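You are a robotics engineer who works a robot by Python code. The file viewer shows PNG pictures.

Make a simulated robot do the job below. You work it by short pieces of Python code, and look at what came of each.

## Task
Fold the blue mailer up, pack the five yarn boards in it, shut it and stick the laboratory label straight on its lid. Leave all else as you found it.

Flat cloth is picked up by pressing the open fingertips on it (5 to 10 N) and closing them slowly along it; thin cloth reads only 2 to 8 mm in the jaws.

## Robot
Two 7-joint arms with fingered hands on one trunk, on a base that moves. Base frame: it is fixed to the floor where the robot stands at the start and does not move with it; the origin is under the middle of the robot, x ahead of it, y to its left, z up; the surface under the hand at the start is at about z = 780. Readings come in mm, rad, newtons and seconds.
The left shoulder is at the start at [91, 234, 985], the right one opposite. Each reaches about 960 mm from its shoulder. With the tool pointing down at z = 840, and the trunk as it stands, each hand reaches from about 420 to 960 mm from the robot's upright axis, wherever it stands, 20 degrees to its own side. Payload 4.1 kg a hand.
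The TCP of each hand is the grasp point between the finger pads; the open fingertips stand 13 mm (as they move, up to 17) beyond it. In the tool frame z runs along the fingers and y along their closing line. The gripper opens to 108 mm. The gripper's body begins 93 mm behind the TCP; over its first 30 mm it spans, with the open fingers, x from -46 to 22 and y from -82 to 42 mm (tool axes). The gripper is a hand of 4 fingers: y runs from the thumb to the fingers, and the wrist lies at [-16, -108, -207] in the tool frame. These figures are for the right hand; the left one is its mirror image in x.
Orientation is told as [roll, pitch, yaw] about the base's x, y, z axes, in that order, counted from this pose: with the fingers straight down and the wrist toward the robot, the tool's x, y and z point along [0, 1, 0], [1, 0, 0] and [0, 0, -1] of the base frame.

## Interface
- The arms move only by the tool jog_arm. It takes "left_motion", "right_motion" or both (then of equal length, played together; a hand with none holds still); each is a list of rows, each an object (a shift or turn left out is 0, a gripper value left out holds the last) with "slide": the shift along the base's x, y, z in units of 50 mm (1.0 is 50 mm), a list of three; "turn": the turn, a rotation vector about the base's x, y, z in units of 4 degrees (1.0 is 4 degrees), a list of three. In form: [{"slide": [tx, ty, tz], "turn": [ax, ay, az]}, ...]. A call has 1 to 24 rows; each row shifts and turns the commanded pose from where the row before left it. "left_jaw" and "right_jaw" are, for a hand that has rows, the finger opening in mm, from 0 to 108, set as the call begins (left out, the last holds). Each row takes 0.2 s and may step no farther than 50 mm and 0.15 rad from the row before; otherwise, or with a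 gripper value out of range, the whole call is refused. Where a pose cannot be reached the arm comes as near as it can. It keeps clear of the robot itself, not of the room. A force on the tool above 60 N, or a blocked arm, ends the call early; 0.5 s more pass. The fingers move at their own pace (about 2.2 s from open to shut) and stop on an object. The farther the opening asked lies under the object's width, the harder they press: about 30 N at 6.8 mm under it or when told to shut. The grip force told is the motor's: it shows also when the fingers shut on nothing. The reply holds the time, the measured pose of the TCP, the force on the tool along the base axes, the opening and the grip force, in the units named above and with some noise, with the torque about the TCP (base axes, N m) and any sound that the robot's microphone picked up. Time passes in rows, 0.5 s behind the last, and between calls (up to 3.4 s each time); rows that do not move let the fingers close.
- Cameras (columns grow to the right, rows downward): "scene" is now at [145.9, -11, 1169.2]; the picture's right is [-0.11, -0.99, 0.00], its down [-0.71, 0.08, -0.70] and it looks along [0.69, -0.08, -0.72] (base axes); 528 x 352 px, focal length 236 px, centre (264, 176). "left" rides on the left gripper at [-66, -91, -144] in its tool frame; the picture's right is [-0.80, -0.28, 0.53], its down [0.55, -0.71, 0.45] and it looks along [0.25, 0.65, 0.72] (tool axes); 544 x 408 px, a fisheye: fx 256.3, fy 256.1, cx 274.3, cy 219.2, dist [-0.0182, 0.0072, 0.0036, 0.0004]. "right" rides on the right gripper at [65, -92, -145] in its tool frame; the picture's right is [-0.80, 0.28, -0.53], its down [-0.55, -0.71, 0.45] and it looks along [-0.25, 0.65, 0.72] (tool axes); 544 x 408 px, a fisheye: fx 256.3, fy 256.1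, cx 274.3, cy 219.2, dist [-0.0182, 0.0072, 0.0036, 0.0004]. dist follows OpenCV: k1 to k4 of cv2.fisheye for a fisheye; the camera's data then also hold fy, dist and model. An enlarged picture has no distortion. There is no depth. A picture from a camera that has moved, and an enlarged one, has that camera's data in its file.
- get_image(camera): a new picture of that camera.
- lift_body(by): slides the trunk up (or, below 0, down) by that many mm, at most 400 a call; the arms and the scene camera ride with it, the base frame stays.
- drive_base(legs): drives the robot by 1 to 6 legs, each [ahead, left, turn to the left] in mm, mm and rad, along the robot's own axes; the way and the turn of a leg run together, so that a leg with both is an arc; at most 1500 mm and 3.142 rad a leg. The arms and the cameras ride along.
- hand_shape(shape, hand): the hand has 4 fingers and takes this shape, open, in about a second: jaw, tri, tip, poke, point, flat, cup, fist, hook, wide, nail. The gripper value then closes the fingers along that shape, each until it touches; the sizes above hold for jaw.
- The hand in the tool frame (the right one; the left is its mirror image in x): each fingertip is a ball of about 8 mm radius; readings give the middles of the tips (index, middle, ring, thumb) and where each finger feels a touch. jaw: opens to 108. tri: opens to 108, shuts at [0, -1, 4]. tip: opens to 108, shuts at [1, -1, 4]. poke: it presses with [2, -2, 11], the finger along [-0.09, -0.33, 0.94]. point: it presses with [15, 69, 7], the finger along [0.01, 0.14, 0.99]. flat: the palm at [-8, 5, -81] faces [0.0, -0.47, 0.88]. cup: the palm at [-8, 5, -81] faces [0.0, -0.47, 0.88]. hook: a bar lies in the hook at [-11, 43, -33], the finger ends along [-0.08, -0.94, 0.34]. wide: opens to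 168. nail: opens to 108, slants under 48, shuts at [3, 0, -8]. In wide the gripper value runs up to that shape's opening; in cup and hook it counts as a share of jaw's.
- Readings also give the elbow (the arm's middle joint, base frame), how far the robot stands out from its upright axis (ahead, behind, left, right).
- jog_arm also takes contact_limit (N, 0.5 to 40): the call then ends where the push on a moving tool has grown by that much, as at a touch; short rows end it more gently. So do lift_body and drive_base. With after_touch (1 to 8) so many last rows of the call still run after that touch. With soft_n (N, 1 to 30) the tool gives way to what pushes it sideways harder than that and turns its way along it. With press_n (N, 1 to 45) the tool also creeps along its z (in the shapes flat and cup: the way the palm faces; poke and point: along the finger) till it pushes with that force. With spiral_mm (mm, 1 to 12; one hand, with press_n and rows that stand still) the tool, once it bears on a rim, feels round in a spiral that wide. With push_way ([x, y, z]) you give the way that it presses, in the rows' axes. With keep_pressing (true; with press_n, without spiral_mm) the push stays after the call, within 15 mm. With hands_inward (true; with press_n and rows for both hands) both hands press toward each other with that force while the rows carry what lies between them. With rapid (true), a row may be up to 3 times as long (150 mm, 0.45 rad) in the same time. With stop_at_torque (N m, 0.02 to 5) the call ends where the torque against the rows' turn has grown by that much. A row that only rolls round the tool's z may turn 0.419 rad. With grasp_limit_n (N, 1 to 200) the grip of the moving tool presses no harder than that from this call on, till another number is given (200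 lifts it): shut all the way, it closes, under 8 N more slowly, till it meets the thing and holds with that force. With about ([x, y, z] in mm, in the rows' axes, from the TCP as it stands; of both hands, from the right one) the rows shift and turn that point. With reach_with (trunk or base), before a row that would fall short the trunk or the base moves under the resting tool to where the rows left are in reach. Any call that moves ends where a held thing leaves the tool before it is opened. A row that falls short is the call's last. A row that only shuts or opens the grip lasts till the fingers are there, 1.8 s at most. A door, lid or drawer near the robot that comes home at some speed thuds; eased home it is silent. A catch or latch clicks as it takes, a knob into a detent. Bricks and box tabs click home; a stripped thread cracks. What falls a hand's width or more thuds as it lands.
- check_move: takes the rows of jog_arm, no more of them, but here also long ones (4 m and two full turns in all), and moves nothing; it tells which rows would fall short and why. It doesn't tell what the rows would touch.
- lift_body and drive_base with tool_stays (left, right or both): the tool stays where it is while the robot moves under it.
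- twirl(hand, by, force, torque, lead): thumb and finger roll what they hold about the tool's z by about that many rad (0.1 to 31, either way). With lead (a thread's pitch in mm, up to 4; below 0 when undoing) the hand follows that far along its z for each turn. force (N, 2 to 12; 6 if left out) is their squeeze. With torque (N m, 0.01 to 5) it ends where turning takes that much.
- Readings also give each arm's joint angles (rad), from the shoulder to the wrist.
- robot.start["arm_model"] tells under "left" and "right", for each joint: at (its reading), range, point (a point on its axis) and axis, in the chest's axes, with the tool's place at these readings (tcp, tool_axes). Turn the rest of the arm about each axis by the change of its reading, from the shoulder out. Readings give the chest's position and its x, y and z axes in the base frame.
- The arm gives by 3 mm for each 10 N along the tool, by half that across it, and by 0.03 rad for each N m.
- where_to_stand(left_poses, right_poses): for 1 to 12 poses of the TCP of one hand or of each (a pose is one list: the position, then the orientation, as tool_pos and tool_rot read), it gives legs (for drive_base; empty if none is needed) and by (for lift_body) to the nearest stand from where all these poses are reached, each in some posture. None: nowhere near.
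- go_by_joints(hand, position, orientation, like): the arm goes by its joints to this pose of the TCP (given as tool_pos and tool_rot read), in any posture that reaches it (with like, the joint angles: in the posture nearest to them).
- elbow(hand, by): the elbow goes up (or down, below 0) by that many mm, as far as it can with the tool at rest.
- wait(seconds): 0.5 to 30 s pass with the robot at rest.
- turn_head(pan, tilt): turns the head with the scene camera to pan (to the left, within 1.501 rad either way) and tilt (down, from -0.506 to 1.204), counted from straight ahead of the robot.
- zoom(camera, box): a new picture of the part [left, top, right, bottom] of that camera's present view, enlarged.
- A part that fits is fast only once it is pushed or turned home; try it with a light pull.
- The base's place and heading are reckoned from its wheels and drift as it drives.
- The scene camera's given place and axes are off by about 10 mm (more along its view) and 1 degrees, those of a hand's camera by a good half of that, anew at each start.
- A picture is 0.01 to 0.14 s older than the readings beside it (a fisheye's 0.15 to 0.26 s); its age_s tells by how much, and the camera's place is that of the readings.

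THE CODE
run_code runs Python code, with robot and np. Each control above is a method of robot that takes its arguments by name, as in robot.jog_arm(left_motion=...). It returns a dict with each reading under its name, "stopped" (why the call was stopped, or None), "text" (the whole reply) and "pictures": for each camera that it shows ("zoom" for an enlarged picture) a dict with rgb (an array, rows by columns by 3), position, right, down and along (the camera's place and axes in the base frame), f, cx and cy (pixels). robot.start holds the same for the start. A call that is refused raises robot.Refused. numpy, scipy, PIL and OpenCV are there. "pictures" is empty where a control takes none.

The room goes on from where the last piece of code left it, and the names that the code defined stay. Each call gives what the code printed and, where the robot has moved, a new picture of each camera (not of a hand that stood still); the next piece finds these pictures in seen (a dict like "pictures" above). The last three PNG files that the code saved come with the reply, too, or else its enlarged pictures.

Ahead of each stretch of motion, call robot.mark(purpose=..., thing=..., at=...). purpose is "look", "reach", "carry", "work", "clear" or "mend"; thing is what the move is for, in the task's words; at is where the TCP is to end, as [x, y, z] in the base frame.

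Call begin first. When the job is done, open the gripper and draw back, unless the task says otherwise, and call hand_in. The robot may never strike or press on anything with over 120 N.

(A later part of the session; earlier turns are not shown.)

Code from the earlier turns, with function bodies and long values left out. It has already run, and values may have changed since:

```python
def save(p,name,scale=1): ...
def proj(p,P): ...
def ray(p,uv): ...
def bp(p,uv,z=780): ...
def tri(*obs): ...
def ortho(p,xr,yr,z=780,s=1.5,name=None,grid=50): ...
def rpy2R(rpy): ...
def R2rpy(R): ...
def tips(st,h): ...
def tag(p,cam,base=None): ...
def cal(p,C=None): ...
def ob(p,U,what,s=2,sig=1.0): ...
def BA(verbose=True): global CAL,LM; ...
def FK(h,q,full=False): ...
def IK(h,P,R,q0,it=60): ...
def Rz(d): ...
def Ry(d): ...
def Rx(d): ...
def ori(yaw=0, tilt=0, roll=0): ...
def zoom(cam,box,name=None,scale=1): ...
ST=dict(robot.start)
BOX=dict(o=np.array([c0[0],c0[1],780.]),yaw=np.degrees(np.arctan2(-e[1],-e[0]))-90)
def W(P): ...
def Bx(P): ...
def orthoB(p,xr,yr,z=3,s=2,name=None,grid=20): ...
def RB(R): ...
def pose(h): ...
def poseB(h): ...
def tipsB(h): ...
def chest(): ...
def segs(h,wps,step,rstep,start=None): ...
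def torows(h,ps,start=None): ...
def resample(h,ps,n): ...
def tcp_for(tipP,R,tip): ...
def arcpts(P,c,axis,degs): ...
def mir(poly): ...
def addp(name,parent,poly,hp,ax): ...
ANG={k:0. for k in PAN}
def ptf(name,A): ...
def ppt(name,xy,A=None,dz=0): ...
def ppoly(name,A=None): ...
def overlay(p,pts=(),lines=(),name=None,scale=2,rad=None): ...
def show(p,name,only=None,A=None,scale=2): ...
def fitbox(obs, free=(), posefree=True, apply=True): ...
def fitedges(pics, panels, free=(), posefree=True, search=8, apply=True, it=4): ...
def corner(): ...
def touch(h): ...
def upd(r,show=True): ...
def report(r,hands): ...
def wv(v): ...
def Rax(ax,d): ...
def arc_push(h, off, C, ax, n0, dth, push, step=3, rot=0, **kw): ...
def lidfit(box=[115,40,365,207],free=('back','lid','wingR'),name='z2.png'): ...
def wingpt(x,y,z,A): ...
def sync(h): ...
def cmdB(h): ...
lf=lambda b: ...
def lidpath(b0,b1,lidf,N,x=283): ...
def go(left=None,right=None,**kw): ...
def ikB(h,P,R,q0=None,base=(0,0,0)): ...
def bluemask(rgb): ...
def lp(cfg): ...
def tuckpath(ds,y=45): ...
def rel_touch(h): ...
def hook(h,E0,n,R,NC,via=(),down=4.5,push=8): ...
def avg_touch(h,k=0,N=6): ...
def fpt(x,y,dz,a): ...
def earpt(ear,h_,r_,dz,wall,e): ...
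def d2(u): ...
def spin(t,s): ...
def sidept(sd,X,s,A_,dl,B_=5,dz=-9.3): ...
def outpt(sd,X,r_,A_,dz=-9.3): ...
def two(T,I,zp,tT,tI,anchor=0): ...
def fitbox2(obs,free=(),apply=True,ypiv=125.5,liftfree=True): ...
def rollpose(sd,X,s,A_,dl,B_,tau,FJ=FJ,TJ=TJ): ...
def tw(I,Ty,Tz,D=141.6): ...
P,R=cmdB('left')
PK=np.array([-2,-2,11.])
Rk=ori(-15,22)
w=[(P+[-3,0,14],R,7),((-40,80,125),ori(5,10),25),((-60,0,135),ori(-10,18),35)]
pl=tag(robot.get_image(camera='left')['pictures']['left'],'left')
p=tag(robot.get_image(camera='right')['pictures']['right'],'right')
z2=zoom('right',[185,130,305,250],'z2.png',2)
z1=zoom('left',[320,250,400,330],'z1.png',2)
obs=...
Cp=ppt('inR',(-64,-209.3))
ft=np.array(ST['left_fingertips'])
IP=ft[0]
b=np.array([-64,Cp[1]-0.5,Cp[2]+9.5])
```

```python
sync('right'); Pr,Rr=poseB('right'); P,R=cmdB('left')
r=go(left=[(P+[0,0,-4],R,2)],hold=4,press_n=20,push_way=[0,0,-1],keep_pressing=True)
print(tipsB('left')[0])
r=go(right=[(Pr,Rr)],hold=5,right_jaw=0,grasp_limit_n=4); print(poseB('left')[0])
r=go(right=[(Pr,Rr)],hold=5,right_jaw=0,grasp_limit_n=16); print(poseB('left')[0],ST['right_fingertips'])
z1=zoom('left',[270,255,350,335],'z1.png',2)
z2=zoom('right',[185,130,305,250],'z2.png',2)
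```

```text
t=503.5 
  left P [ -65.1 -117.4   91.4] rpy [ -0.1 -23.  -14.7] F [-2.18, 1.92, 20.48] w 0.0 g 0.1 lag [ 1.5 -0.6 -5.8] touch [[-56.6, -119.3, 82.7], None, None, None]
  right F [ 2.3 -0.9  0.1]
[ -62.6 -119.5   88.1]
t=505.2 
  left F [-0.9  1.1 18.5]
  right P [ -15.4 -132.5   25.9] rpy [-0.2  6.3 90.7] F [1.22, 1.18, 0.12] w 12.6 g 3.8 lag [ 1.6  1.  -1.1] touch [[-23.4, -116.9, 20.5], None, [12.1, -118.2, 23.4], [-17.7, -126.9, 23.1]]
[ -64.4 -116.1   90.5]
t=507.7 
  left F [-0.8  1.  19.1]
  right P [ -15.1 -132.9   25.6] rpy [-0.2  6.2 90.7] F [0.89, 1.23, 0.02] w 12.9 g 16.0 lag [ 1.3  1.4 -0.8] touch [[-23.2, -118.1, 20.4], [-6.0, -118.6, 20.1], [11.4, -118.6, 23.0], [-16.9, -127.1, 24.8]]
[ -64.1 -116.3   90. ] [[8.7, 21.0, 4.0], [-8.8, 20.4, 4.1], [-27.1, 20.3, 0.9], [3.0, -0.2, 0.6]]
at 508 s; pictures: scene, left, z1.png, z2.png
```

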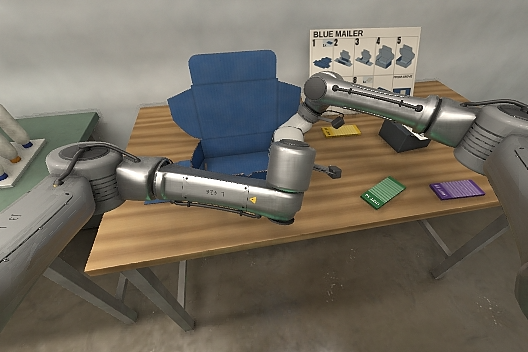

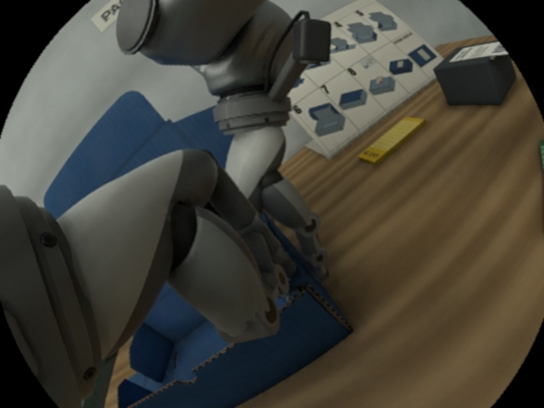

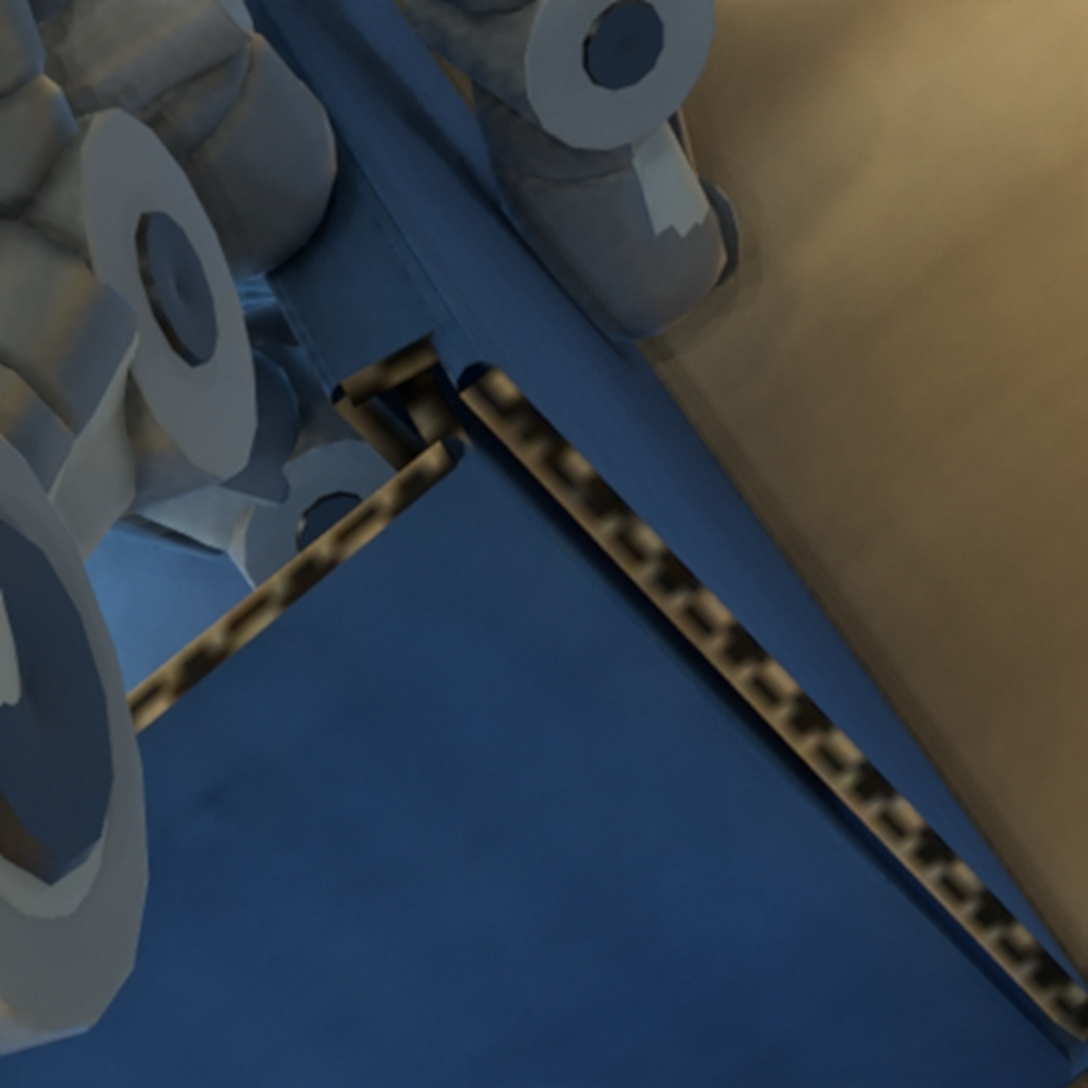

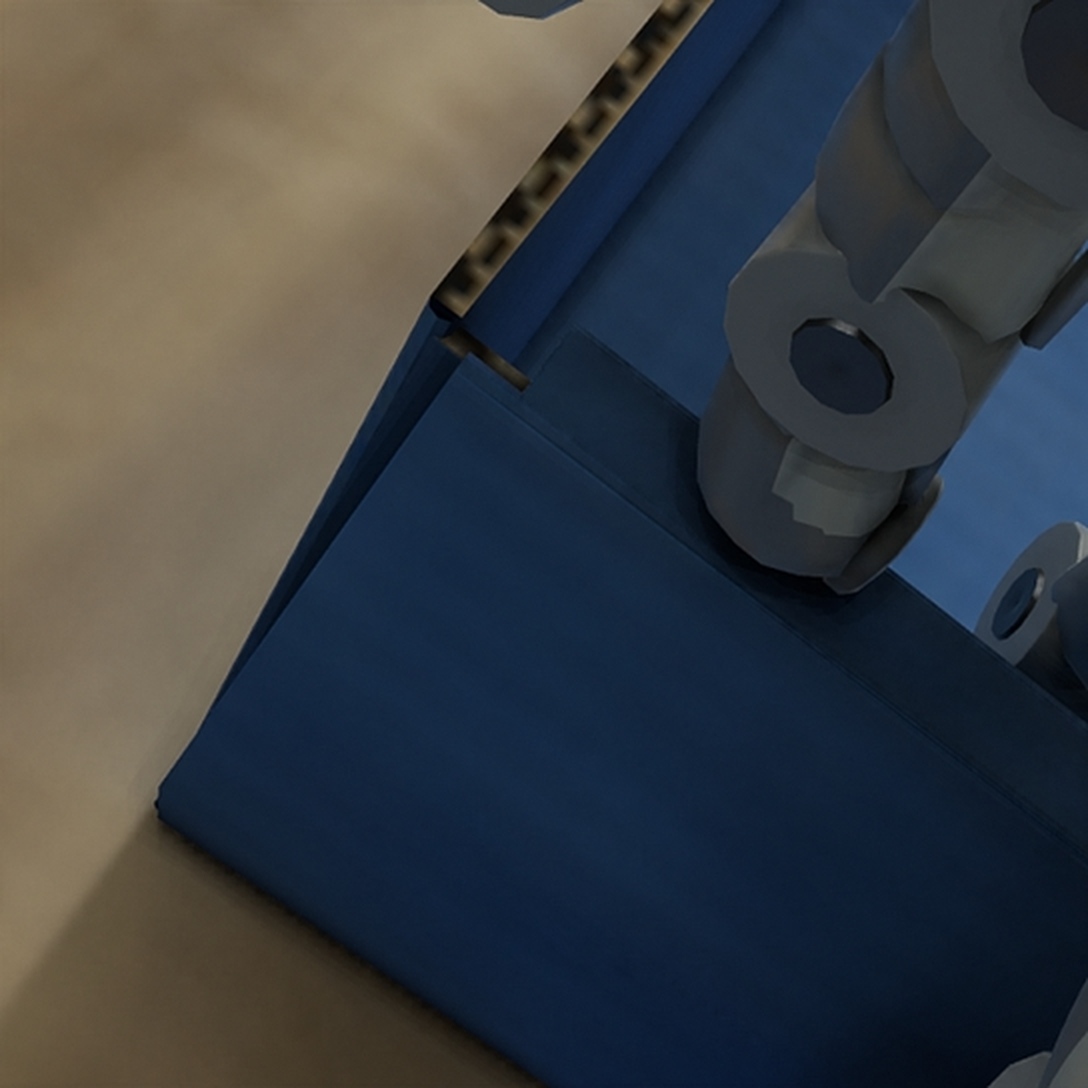

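```python
r=go(right=[(Pr,Rr)],hold=1,right_jaw=0,grasp_limit_n=4,quiet=True)
P,R=cmdB('left')
r=go(left=[(P+[0,0,-4],R,2)],hold=5,press_n=38,push_way=[0,0,-1],keep_pressing=True)
print(tipsB('left')[0]); print(r['text'])
z1=zoom('left',[270,255,350,335],'z1.png',2)
z2=zoom('right',[185,130,305,250],'z2.png',2)
```

```text
t=510.5 
  left P [ -65.1 -118.5   83.8] rpy [ -0.3 -24.8 -14.8] F [-0.78, -0.87, 34.96] w 0.0 g 0.0 lag [ 2.1 -0.4 -9.6] touch [[-43.8, -123.0, 80.3], [-36.3, -111.8, 124.5], None, None]
  right F [1.9 1.  0.2]
[ -46.7 -124.    85.6]
clock: 510.5
left_tool_pos: [517.0, 131.2, 863.8]
left_tool_rot: [-0.005, -0.432, -0.595]
left_ft_force: [-0.6, -2.4, 38.2]
left_mean force: [-1.02, -0.57, 34.96]
left_still pressing with: 38
left_ft_torque: [-0.5, -0.81, -0.04]
left_width: 0.0
left_grasp_force: 0.0
left_shape: poke
left_fingertips: [[-0.6, 18.2, 6.4], [8.9, -3.8, -51.4], [27.2, -8.4, -59.4], [-5.7, -3.2, -43.6]]
left_touch: [[1.1, 18.3, 12.3], [13.7, 40.8, -26.1], -, -]
left_joint angles: [1.274, 0.302, -1.47, 1.874, 0.162, -1.592, 1.712]
left_elbow: [536.6, 549.6, 997.9]
right_tool_pos: [559.7, 101.9, 806.7]
right_tool_rot: [-0.003, 0.107, 1.246]
right_ft_force: [2.2, 0.7, -0.1]
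right_mean force: [2.13, 0.35, 0.17]
right_ft_torque: [0.04, 0.21, -0.01]
right_width: 11.1
right_grasp_force: 4.3
right_shape: jaw
right_fingertips: [[8.5, 22.1, 4.0], [-9.1, 22.0, 3.6], [-27.1, 21.1, 0.8], [0.9, -0.7, 1.8]]
right_touch: [[9.1, 16.4, 5.3], [-9.4, 14.5, 5.6], [-26.2, 14.2, 2.2], [2.0, 5.0, 2.8]]
right_joint angles: [1.19, 0.871, -1.108, 1.564, 1.822, -1.192, -0.845]
right_elbow: [211.9, -51.1, 1053.0]
left joints allow a turn about the tool's z of: [2.618, -0.698]
trunk travel left (down, up): [-601.0, 339.0]
robot x, y, heading: [23.0, 516.6, -0.425]
stands out: [739.0, 289.0, 319.0, 519.0]
chest position: [20.9, 516.1, 1094.4]
chest axes: [[0.9124, -0.4093, -0.0011], [0.4093, 0.9124, 0.0003], [0.0009, -0.0008, 1.0]]
head pan, tilt: [-0.115, 0.794]
at 510 s; pictures: scene, left, z1.png, z2.png
```

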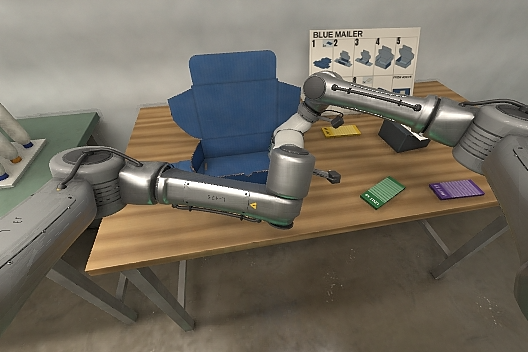

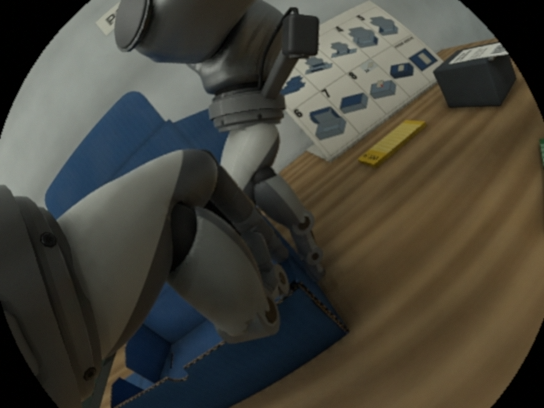

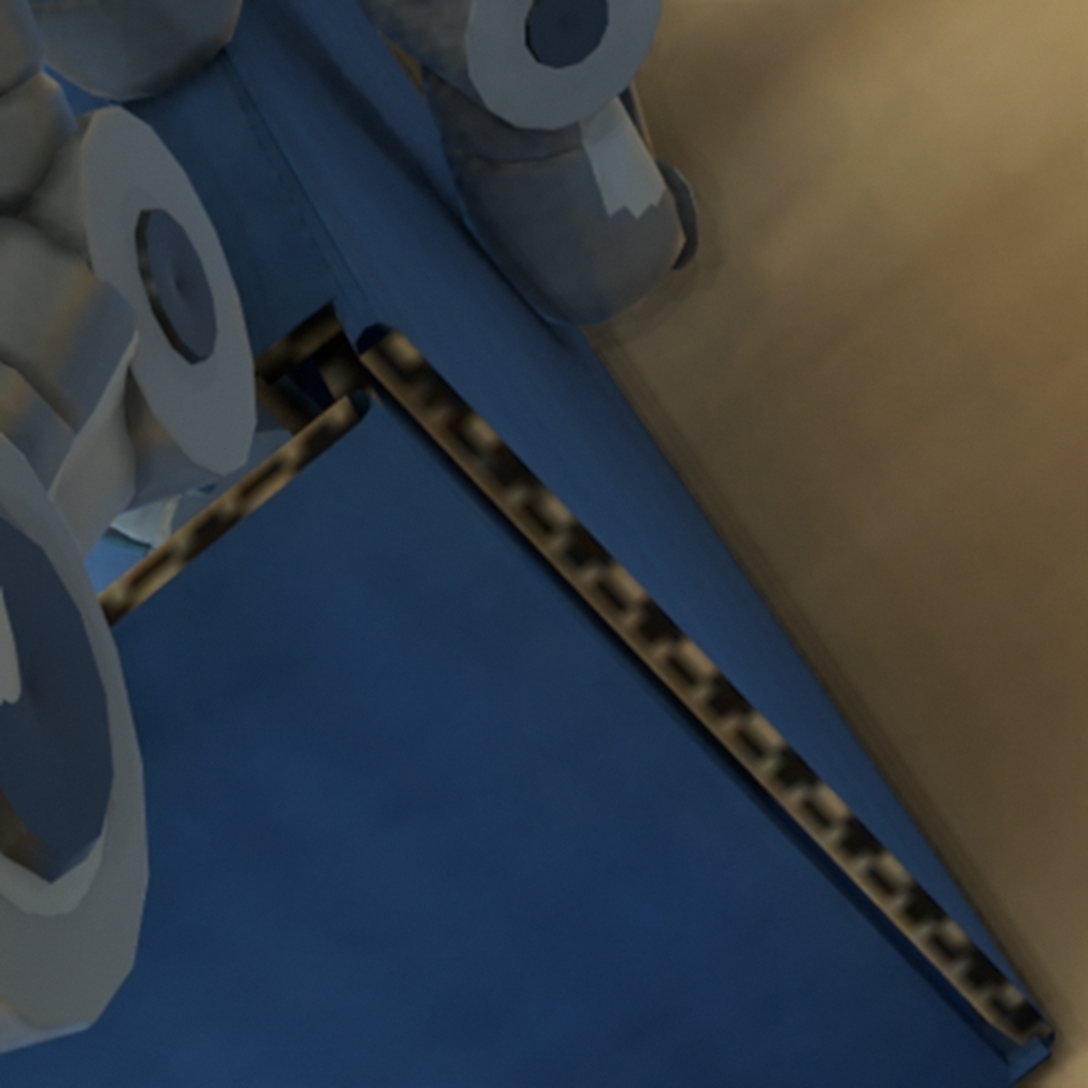

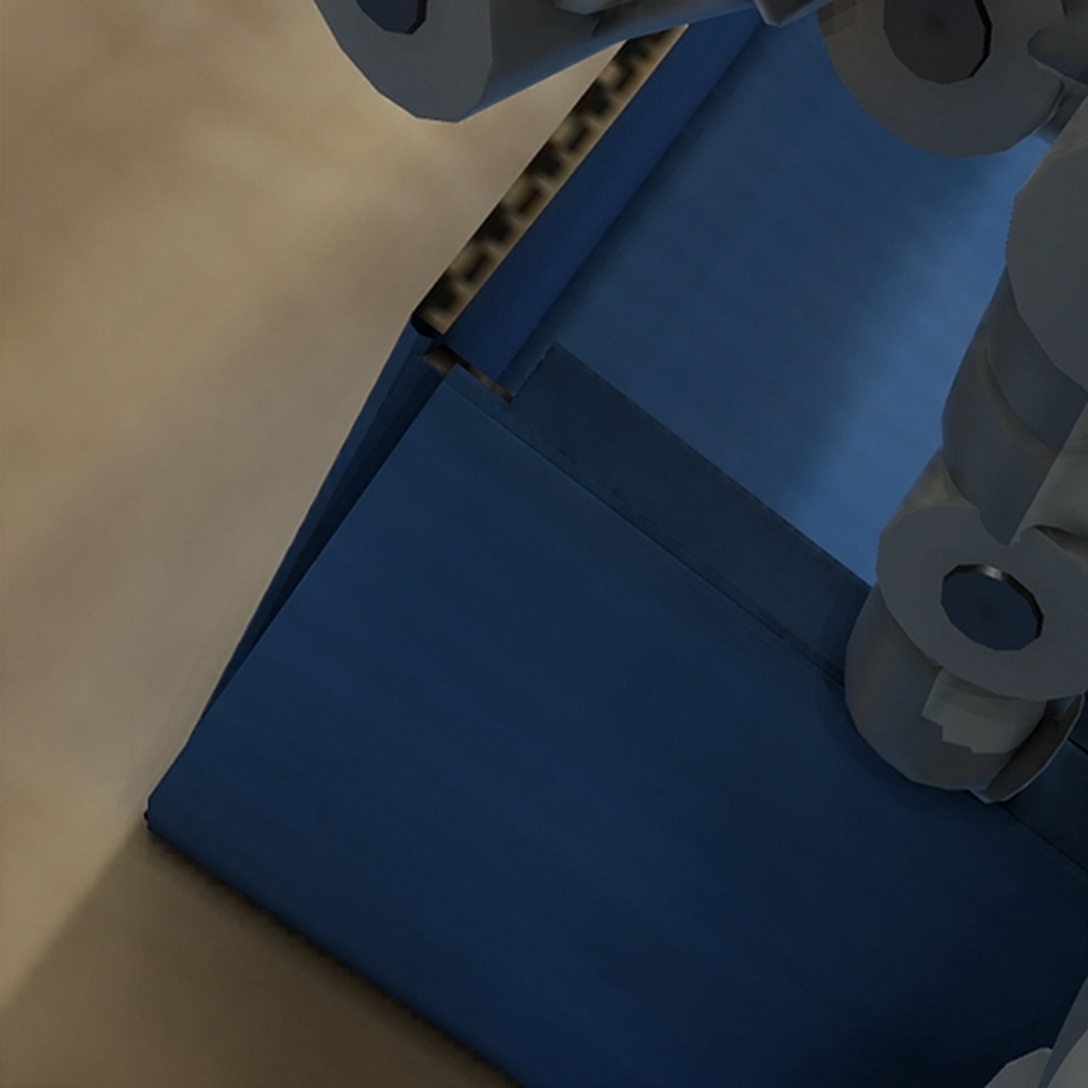

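```python
z3=zoom('right',[305,275,405,345],'z3.png',2)
ANG.update(spineR=82,inR=98,front=86)
obs=[(z1,(375,340),'outR',(-83,-202.5)),(z1,(1035,1035),'outR',(-83,-125.5)),(z1,(355,402),'front',(-158.3,-122.3)),(z1,(258,372),'inR',(-78.5,-209.3)),(z1,(340,318),'spineR',(-78.5,-202.5)),(z1,(105,610),'front',(-158.3,-98))]
fitbox2(obs[:5],free=['front','outR','spineR'],liftfree=False,apply=False)
z4=zoom('left',[40,230,200,400],'z4.png',2)
```

```text
shift [2.23, 2.85, 0.54] lift -0.00 {'front': 86.2, 'outR': 90.4, 'spineR': 93.4} res [5.2, 2.6, 0.1, 1.2, 12.4]
at 510 s; pictures: z3.png, z4.png
```

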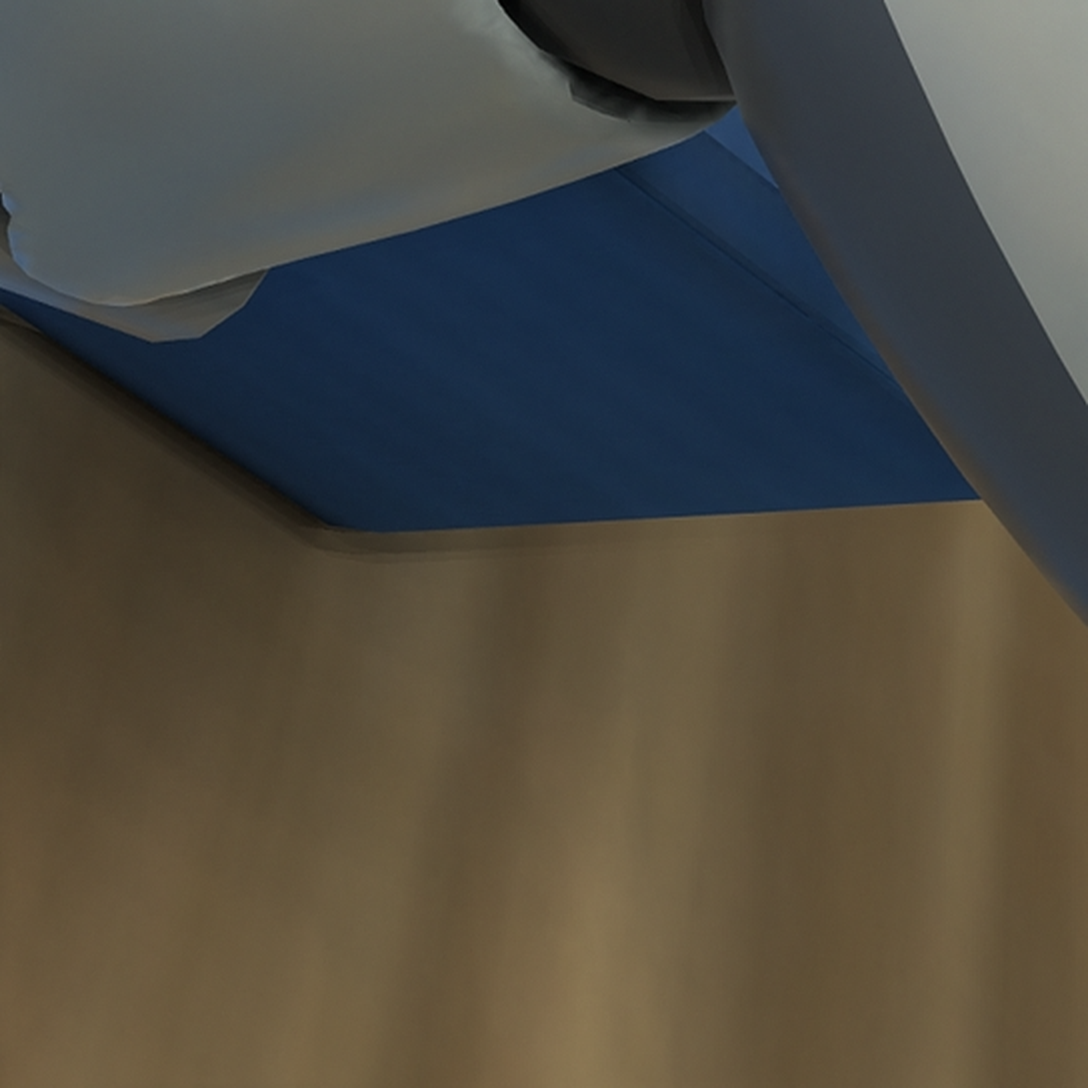

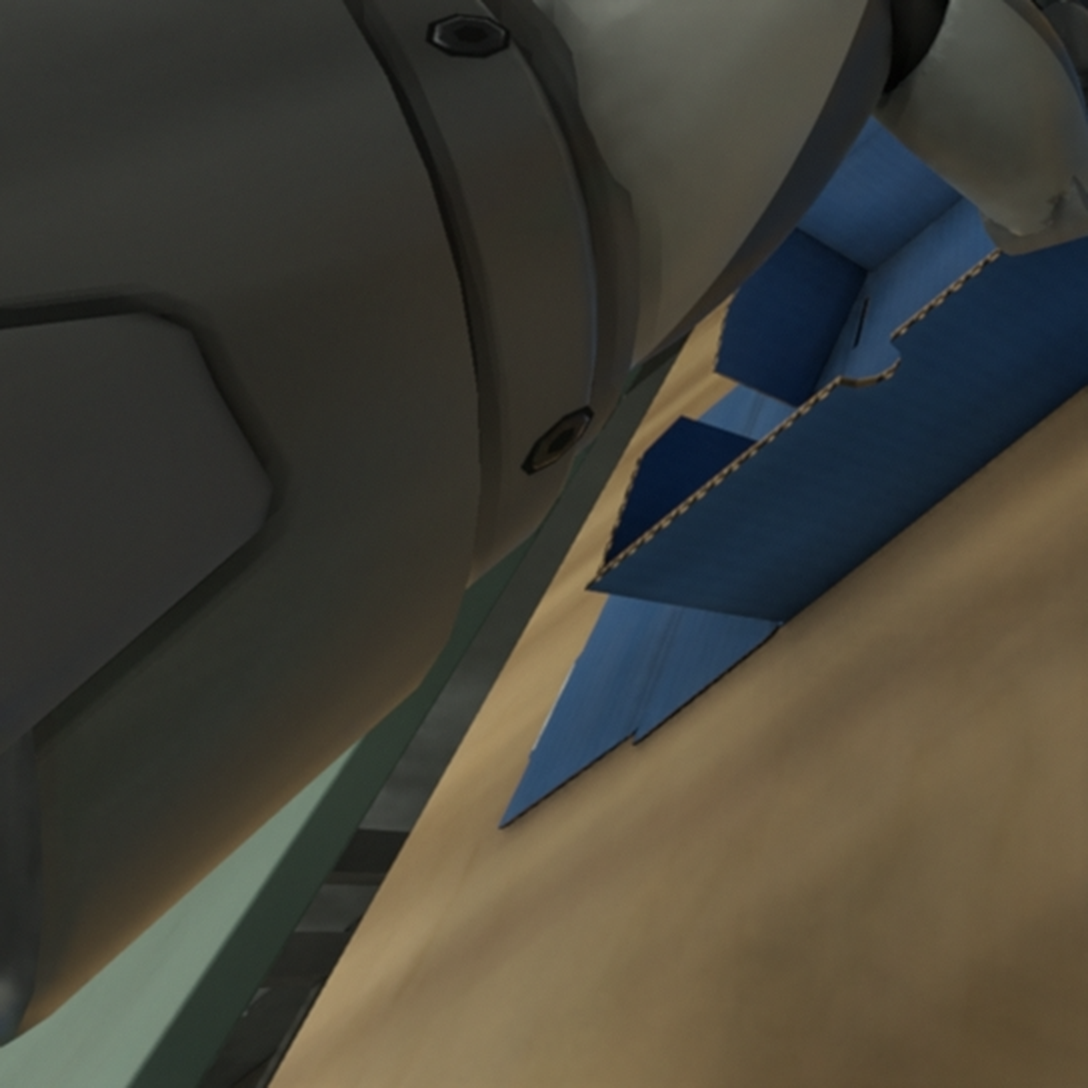

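```python
print({k:v for k,v in ST.items() if not any(s in k for s in ('tool_','ft_','joint','fingertips','chest','arm_model','text','pictures'))})
```

```text
{'stopped': None, 'clock': 510.5, 'right_width': 11.1, 'right_grasp_force': 4.3, 'right_shape': 'jaw', 'right_elbow': [211.9, -51.1, 1053.0], 'trunk travel left (down, up)': [-601.0, 339.0], 'robot x, y, heading': [23.0, 516.6, -0.425], 'stands out': [739.0, 289.0, 319.0, 519.0], 'head pan, tilt': [-0.115, 0.794], 'stopped in row 8 (left hand)': "the force on the tool changed by as much as was asked; the commanded pose now lies on the row's line, as far along as the tool got", 'stopped in row 9 (right hand)': "the force on the tool changed by as much as was asked; the commanded pose now lies on the row's line, as far along as the tool got", 'stopped in row 7 (right hand)': "the force on the tool changed by as much as was asked; the commanded pose now lies on the row's line, as far along as the tool got", 'right hand out of reach, approached as far as the arm can': 'row 1 (row 1: joint 4, 6 at its end (1 is at the shoulder); short by 4.0 mm and 0.0 rad)', 'left hand out of reach, approached as far as the arm can': 'row 1 (row 1: joint 4 at its end (1 is at the shoulder); short by 7.0 mm and 0.07 rad)', 'stopped in row 6 (right hand)': "the force on the tool changed by as much as was asked; the commanded pose now lies on the row's line, as far along as the tool got", 'right_still pressing with': 20, 'taken': '', 'stopped in row 1 (right hand)': 'the held thing left the tool; the commanded pose is now the measured one', 'stopped in row 11 (right hand)': 'the held thing left the tool; the commanded pose is now the measured one', 'stopped in row 15 (left hand)': "the force on the tool changed by as much as was asked;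 the commanded pose now lies on the row's line, as far along as the tool got", 'stopped in row 7 (left hand)': "the force on the tool changed by as much as was asked; the commanded pose now lies on the row's line, as far along as the tool got", 'stopped in row 9 (left hand)': "the force on the tool changed by as much as was asked; the commanded pose now lies on the row's line, as far along as the tool got", 'stopped in row 14 (left hand)': 'the held thing left the tool; the commanded pose is now the measured one', 'heard': 'click, click', 'right_mean force': [2.13, 0.35, 0.17], 'right_touch': [[9.1, 16.4, 5.3], [-9.4, 14.5, 5.6], [-26.2, 14.2, 2.2], [2.0, 5.0, 2.8]]}
at 510 s; pictures: none, as the robot has not moved
```

```python
_upd0=upd
def upd(r,show=True):
    if r.get('heard'): print('HEARD:',r['heard'],'at',r['clock'])
    return _upd0(r,show)
sync('left'); sync('right'); P,R=poseB('left'); Pr,Rr=poseB('right')
robot.mark(purpose='clear',thing='right side wall of the mailer',at=W([-40,200,130]).tolist())
r=go(left=[(P+[-8,2,25],R,12),((-70,-40,135),ori(-8,16),35),((-55,90,135),ori(10,5),40)],right=[(Pr+[0,4,0],Rr)],right_jaw=45,grasp_limit_n=200)
Rh=ori(55,0)
robot.mark(purpose='reach',thing='floor of the mailer, to hold it down',at=W([-5,-32,12]).tolist())
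r=go(left=[((-40,215,115),ori(30,-4),40)],right=[((-15,-124,70),ori(90,0),22),((-14,-118,104),ori(86,0),22),((-9,-70,106),ori(70,0),30)])
r=upd(robot.hand_shape(shape='nail',hand='left'),False); sync('left')
ANG.update(spineR=90,inR=90,front=86,back=85,fearL=65,bearL=67)
pl=tag(robot.get_image(camera='left')['pictures']['left'],'left'); show(pl,'l.png')
p=tag(robot.get_image(camera='right')['pictures']['right'],'right'); show(p,'r.png')
zs=zoom('scene',[235,125,325,195],'zs.png',2)
```

```text
t=513.3 
  left P [-56.6  93.  124.1] rpy [ 0.6 -2.5  9.8] F [1.02, -0.49, -0.2] w 0.0 g 0.1 lag [ 1.6 -3.  10.9] touch None
  right P [ -12.3 -128.9   25.9] rpy [-0.3  6.1 90.7] F [-0.47, -0.48, 0.2] w 45.2 g 0.0 lag [-2.8  0.9  0.8] touch None
t=515.8 
  left P [-41.8 216.5 104.9] rpy [ 0.5  6.5 30. ] F [0.26, -0.76, -0.7] w 0.0 g 0.1 lag [ 1.8 -1.5 10.1] touch None
  right P [ -8.4 -71.1 104.5] rpy [-0.1  0.2 69.9] F [-0.74, 0.91, -0.4] w 45.2 g 0.1 lag [-0.6  1.1  1.5] touch None
at 517 s; pictures: scene, right, left, l.png, r.png, zs.png
```

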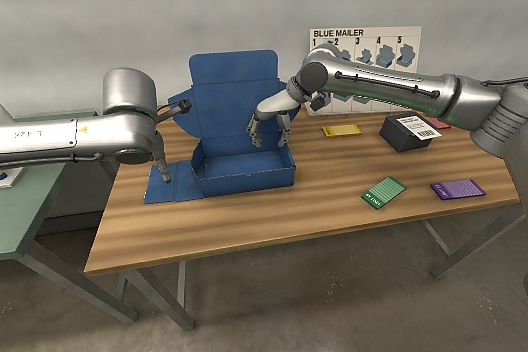

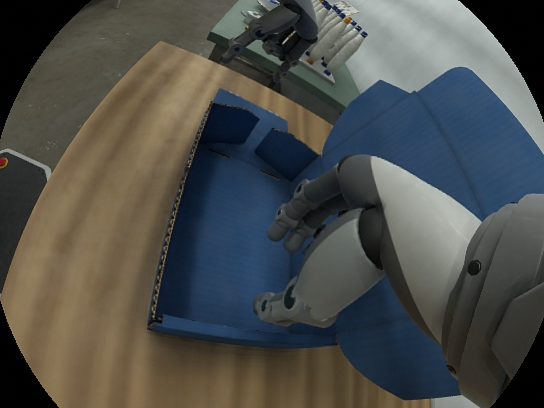

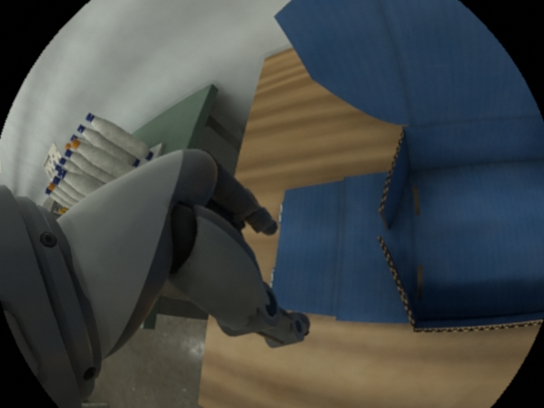

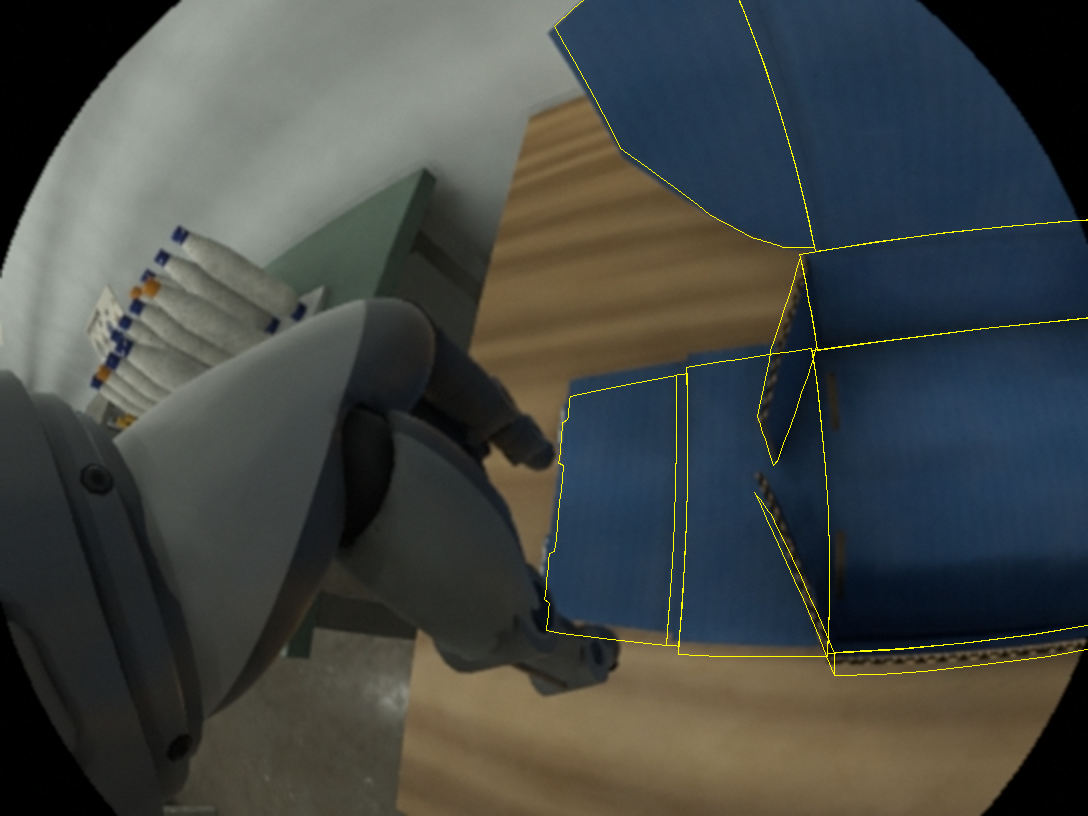

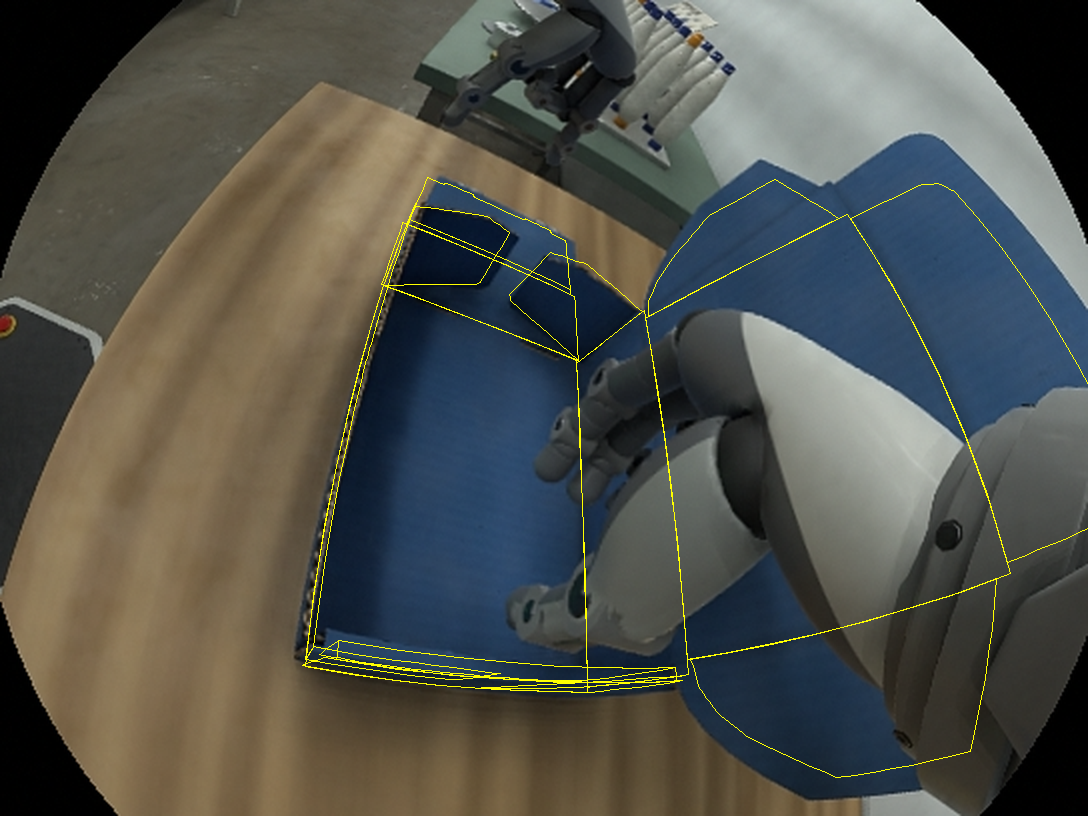

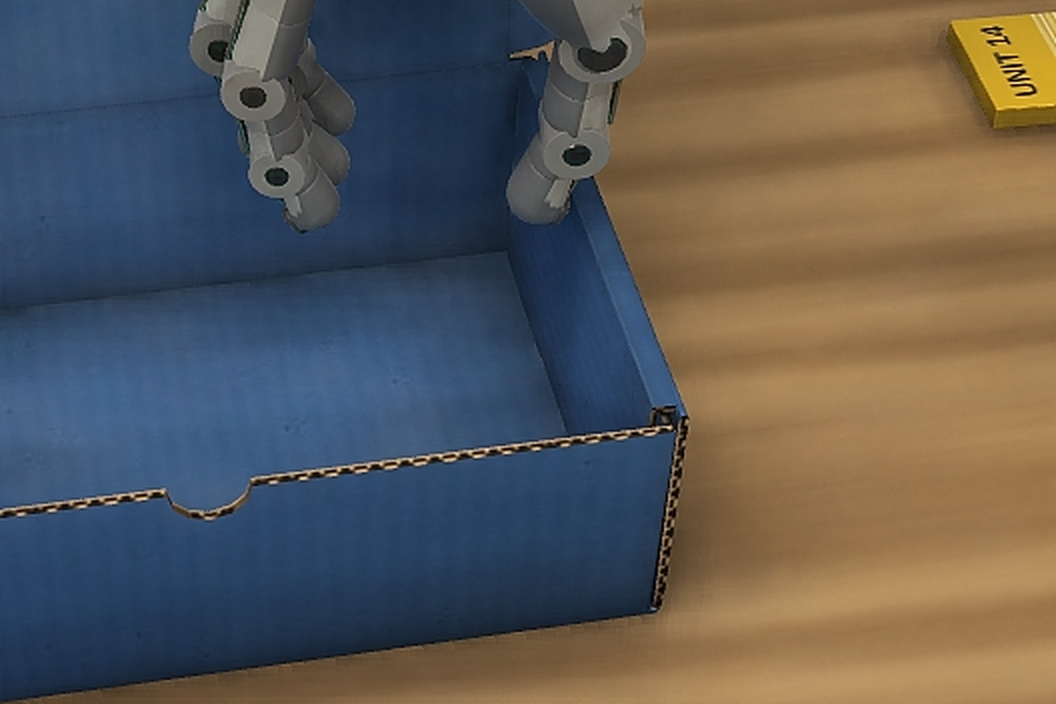

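```python
import inspect
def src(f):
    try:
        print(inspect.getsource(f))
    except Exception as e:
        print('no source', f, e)
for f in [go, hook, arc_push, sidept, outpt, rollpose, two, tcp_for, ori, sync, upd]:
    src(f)
print(BOX, ANG)
```

```text
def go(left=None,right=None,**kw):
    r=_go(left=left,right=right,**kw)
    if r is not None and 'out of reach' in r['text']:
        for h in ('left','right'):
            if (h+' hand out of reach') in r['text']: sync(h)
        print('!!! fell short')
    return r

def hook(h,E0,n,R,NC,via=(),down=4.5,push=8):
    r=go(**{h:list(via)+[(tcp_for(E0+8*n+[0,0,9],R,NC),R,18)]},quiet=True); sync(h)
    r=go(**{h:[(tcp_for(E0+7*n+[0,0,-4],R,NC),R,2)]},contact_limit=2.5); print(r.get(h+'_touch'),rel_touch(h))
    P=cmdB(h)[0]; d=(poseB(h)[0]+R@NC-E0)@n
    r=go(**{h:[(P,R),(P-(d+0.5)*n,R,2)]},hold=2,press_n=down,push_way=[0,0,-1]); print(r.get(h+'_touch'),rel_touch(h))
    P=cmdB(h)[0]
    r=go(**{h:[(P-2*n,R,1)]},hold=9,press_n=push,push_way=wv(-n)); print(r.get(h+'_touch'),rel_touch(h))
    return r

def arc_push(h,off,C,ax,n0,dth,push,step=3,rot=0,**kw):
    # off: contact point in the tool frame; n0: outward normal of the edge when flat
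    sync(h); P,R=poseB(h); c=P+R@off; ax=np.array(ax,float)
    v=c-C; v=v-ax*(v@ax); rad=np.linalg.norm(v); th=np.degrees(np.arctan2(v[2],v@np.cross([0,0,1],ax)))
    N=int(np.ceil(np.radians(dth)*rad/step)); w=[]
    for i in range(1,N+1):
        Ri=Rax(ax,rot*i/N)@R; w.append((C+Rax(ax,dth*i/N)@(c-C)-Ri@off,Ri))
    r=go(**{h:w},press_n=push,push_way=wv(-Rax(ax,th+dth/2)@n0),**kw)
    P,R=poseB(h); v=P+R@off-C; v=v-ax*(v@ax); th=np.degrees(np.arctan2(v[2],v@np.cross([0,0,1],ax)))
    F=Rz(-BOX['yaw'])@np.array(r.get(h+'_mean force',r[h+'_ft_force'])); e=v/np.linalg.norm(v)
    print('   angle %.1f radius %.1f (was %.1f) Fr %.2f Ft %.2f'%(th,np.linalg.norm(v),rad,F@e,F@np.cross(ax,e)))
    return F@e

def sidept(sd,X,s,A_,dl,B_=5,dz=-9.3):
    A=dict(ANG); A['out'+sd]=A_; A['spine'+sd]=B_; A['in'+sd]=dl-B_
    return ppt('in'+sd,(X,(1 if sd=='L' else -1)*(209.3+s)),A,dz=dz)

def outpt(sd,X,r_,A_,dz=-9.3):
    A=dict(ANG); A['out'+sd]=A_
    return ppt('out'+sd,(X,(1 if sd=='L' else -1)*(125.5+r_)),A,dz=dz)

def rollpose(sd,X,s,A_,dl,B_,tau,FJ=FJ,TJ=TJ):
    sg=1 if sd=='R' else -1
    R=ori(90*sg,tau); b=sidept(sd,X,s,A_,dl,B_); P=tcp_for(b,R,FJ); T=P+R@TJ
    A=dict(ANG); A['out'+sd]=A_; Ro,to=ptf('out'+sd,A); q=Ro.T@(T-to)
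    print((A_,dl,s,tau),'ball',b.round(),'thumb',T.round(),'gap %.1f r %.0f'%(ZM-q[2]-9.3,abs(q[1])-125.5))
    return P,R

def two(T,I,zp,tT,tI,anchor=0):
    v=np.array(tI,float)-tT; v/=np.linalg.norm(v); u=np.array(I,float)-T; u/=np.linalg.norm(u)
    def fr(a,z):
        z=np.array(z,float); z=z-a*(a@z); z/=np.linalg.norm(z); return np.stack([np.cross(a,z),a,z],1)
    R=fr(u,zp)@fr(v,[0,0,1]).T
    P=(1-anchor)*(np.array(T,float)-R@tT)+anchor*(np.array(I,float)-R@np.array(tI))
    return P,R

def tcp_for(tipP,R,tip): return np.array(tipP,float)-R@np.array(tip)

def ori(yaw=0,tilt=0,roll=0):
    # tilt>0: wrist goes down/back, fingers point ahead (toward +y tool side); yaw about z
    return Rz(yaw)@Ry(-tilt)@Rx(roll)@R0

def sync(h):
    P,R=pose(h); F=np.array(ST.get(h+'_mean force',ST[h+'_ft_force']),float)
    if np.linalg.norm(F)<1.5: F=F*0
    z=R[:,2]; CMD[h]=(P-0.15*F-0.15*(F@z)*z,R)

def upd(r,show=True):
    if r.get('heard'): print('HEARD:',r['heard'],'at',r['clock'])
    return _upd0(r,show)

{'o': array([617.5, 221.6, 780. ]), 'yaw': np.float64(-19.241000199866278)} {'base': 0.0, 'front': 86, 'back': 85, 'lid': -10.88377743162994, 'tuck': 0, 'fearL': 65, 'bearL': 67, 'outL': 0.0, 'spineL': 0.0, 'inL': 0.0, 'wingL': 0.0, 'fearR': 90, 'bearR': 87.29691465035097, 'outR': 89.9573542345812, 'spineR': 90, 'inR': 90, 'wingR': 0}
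at 517 s; pictures: none, as the robot has not moved
```

```python
p=tag(robot.get_image(camera='scene')['pictures']['scene'],'scene')
pl=tag(robot.get_image(camera='left')['pictures']['left'],'left')
pr=tag(robot.get_image(camera='right')['pictures']['right'],'right')
show(p,'a.png'); show(pl,'b.png'); show(pr,'c.png')
```

```text
at 517 s; pictures: a.png, b.png, c.png
```

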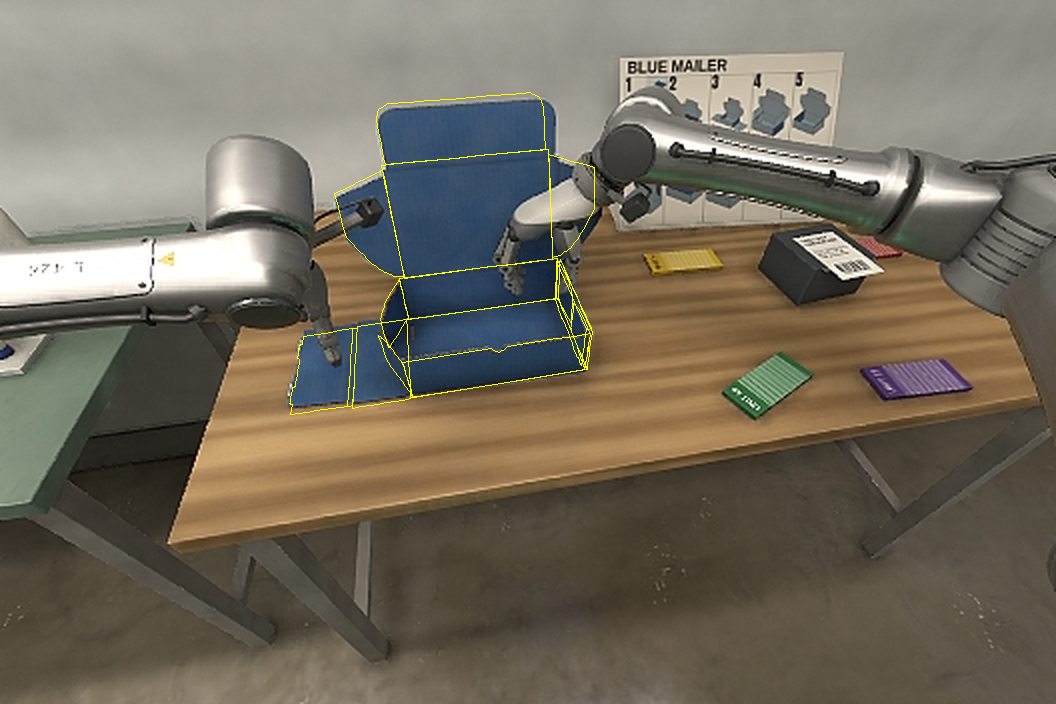

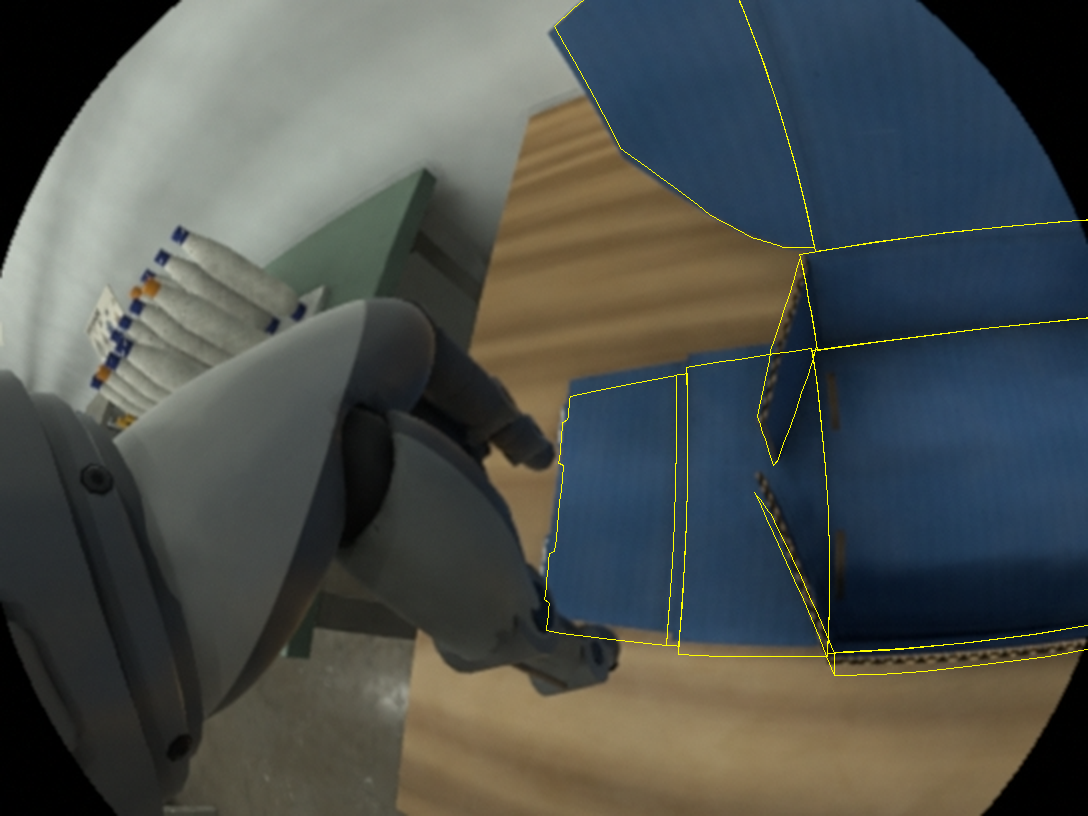

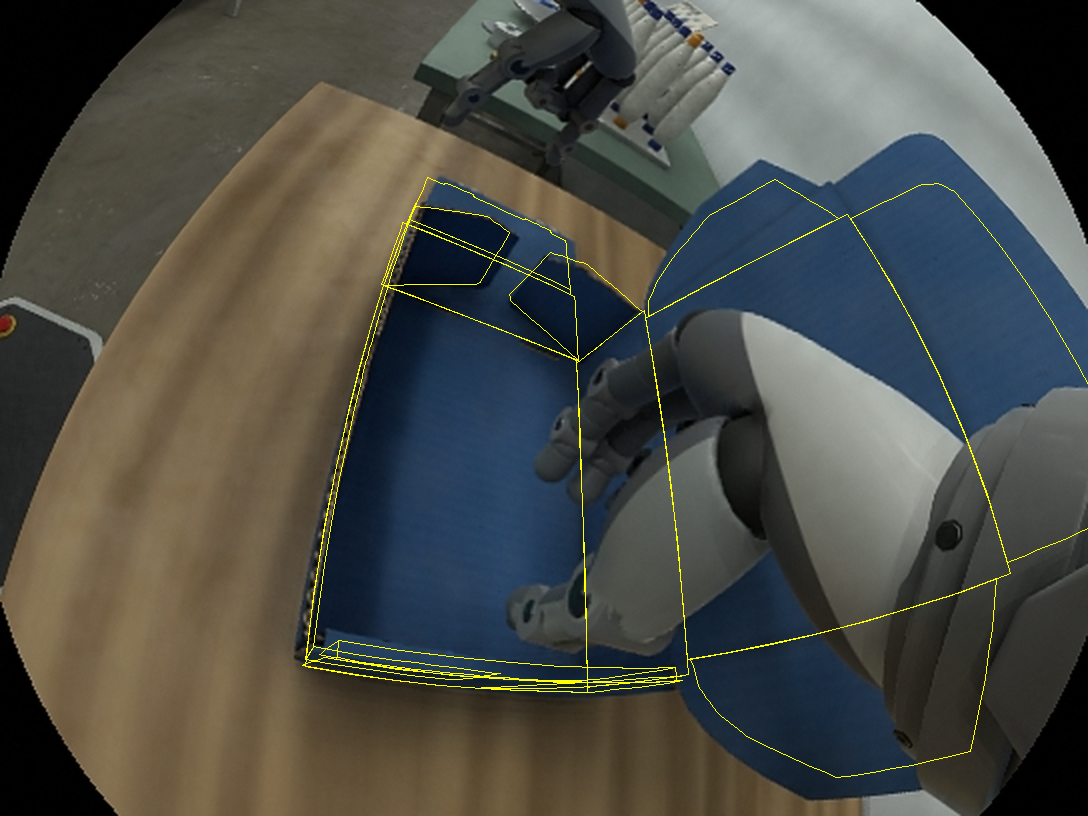

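```python
obs=[(pl,(569,381),'inL',(75.7,283)),(pl,(689,354),'outL',(83,202.5)),(pl,(673,640),'outL',(-83,202.5)),(pl,(830,660),'front',(-158.3,122.3)),(pl,(805,252),'back',(158,122.3)),(pl,(548,32),'wingL',(287.5,182)),
(pr,(761,160),'wingL',(287.5,182)),(pr,(441,178),'inL',(-75.7,283)),(pr,(303,660),'outR',(-83,-202.5)),(pr,(684,686),'outR',(83,-202.5)),(pr,(650,315),'back',(158,122.3))]
fitbox2(obs,free=['lid','front','back'],liftfree=False,apply=True)
print(BOX)
show(p,'a.png'); show(pl,'b.png'); show(pr,'c.png')
sync('right'); sync('left')
for h in ('left','right'): print(h,poseB(h)[0],np.degrees(R2rpy(poseB(h)[1])),ST[h+'_joint angles'])
```

```text
shift [1.81, -0.26, -1.72] lift -0.00 {'lid': -1.9, 'front': 86.1, 'back': 87.7} res [3.0, 1.2, 1.3, 0.4, 1.1, 1.5, 0.5, 1.9, 9.5, 1.8, 1.6]
{'o': array([619.1, 220.8, 780. ]), 'yaw': np.float64(-20.96047955800001)}
left [-50.1 215.4 105. ] [ 0.5  6.5 31.7] [1.295, 0.993, -1.26, 2.183, 1.035, -1.754, 2.03]
right [ -8.  -71.2 104.5] [-0.1  0.2 71.7] [1.276, 0.932, -1.115, 1.773, 1.682, -0.993, -0.267]
at 517 s; pictures: a.png, b.png, c.png
```

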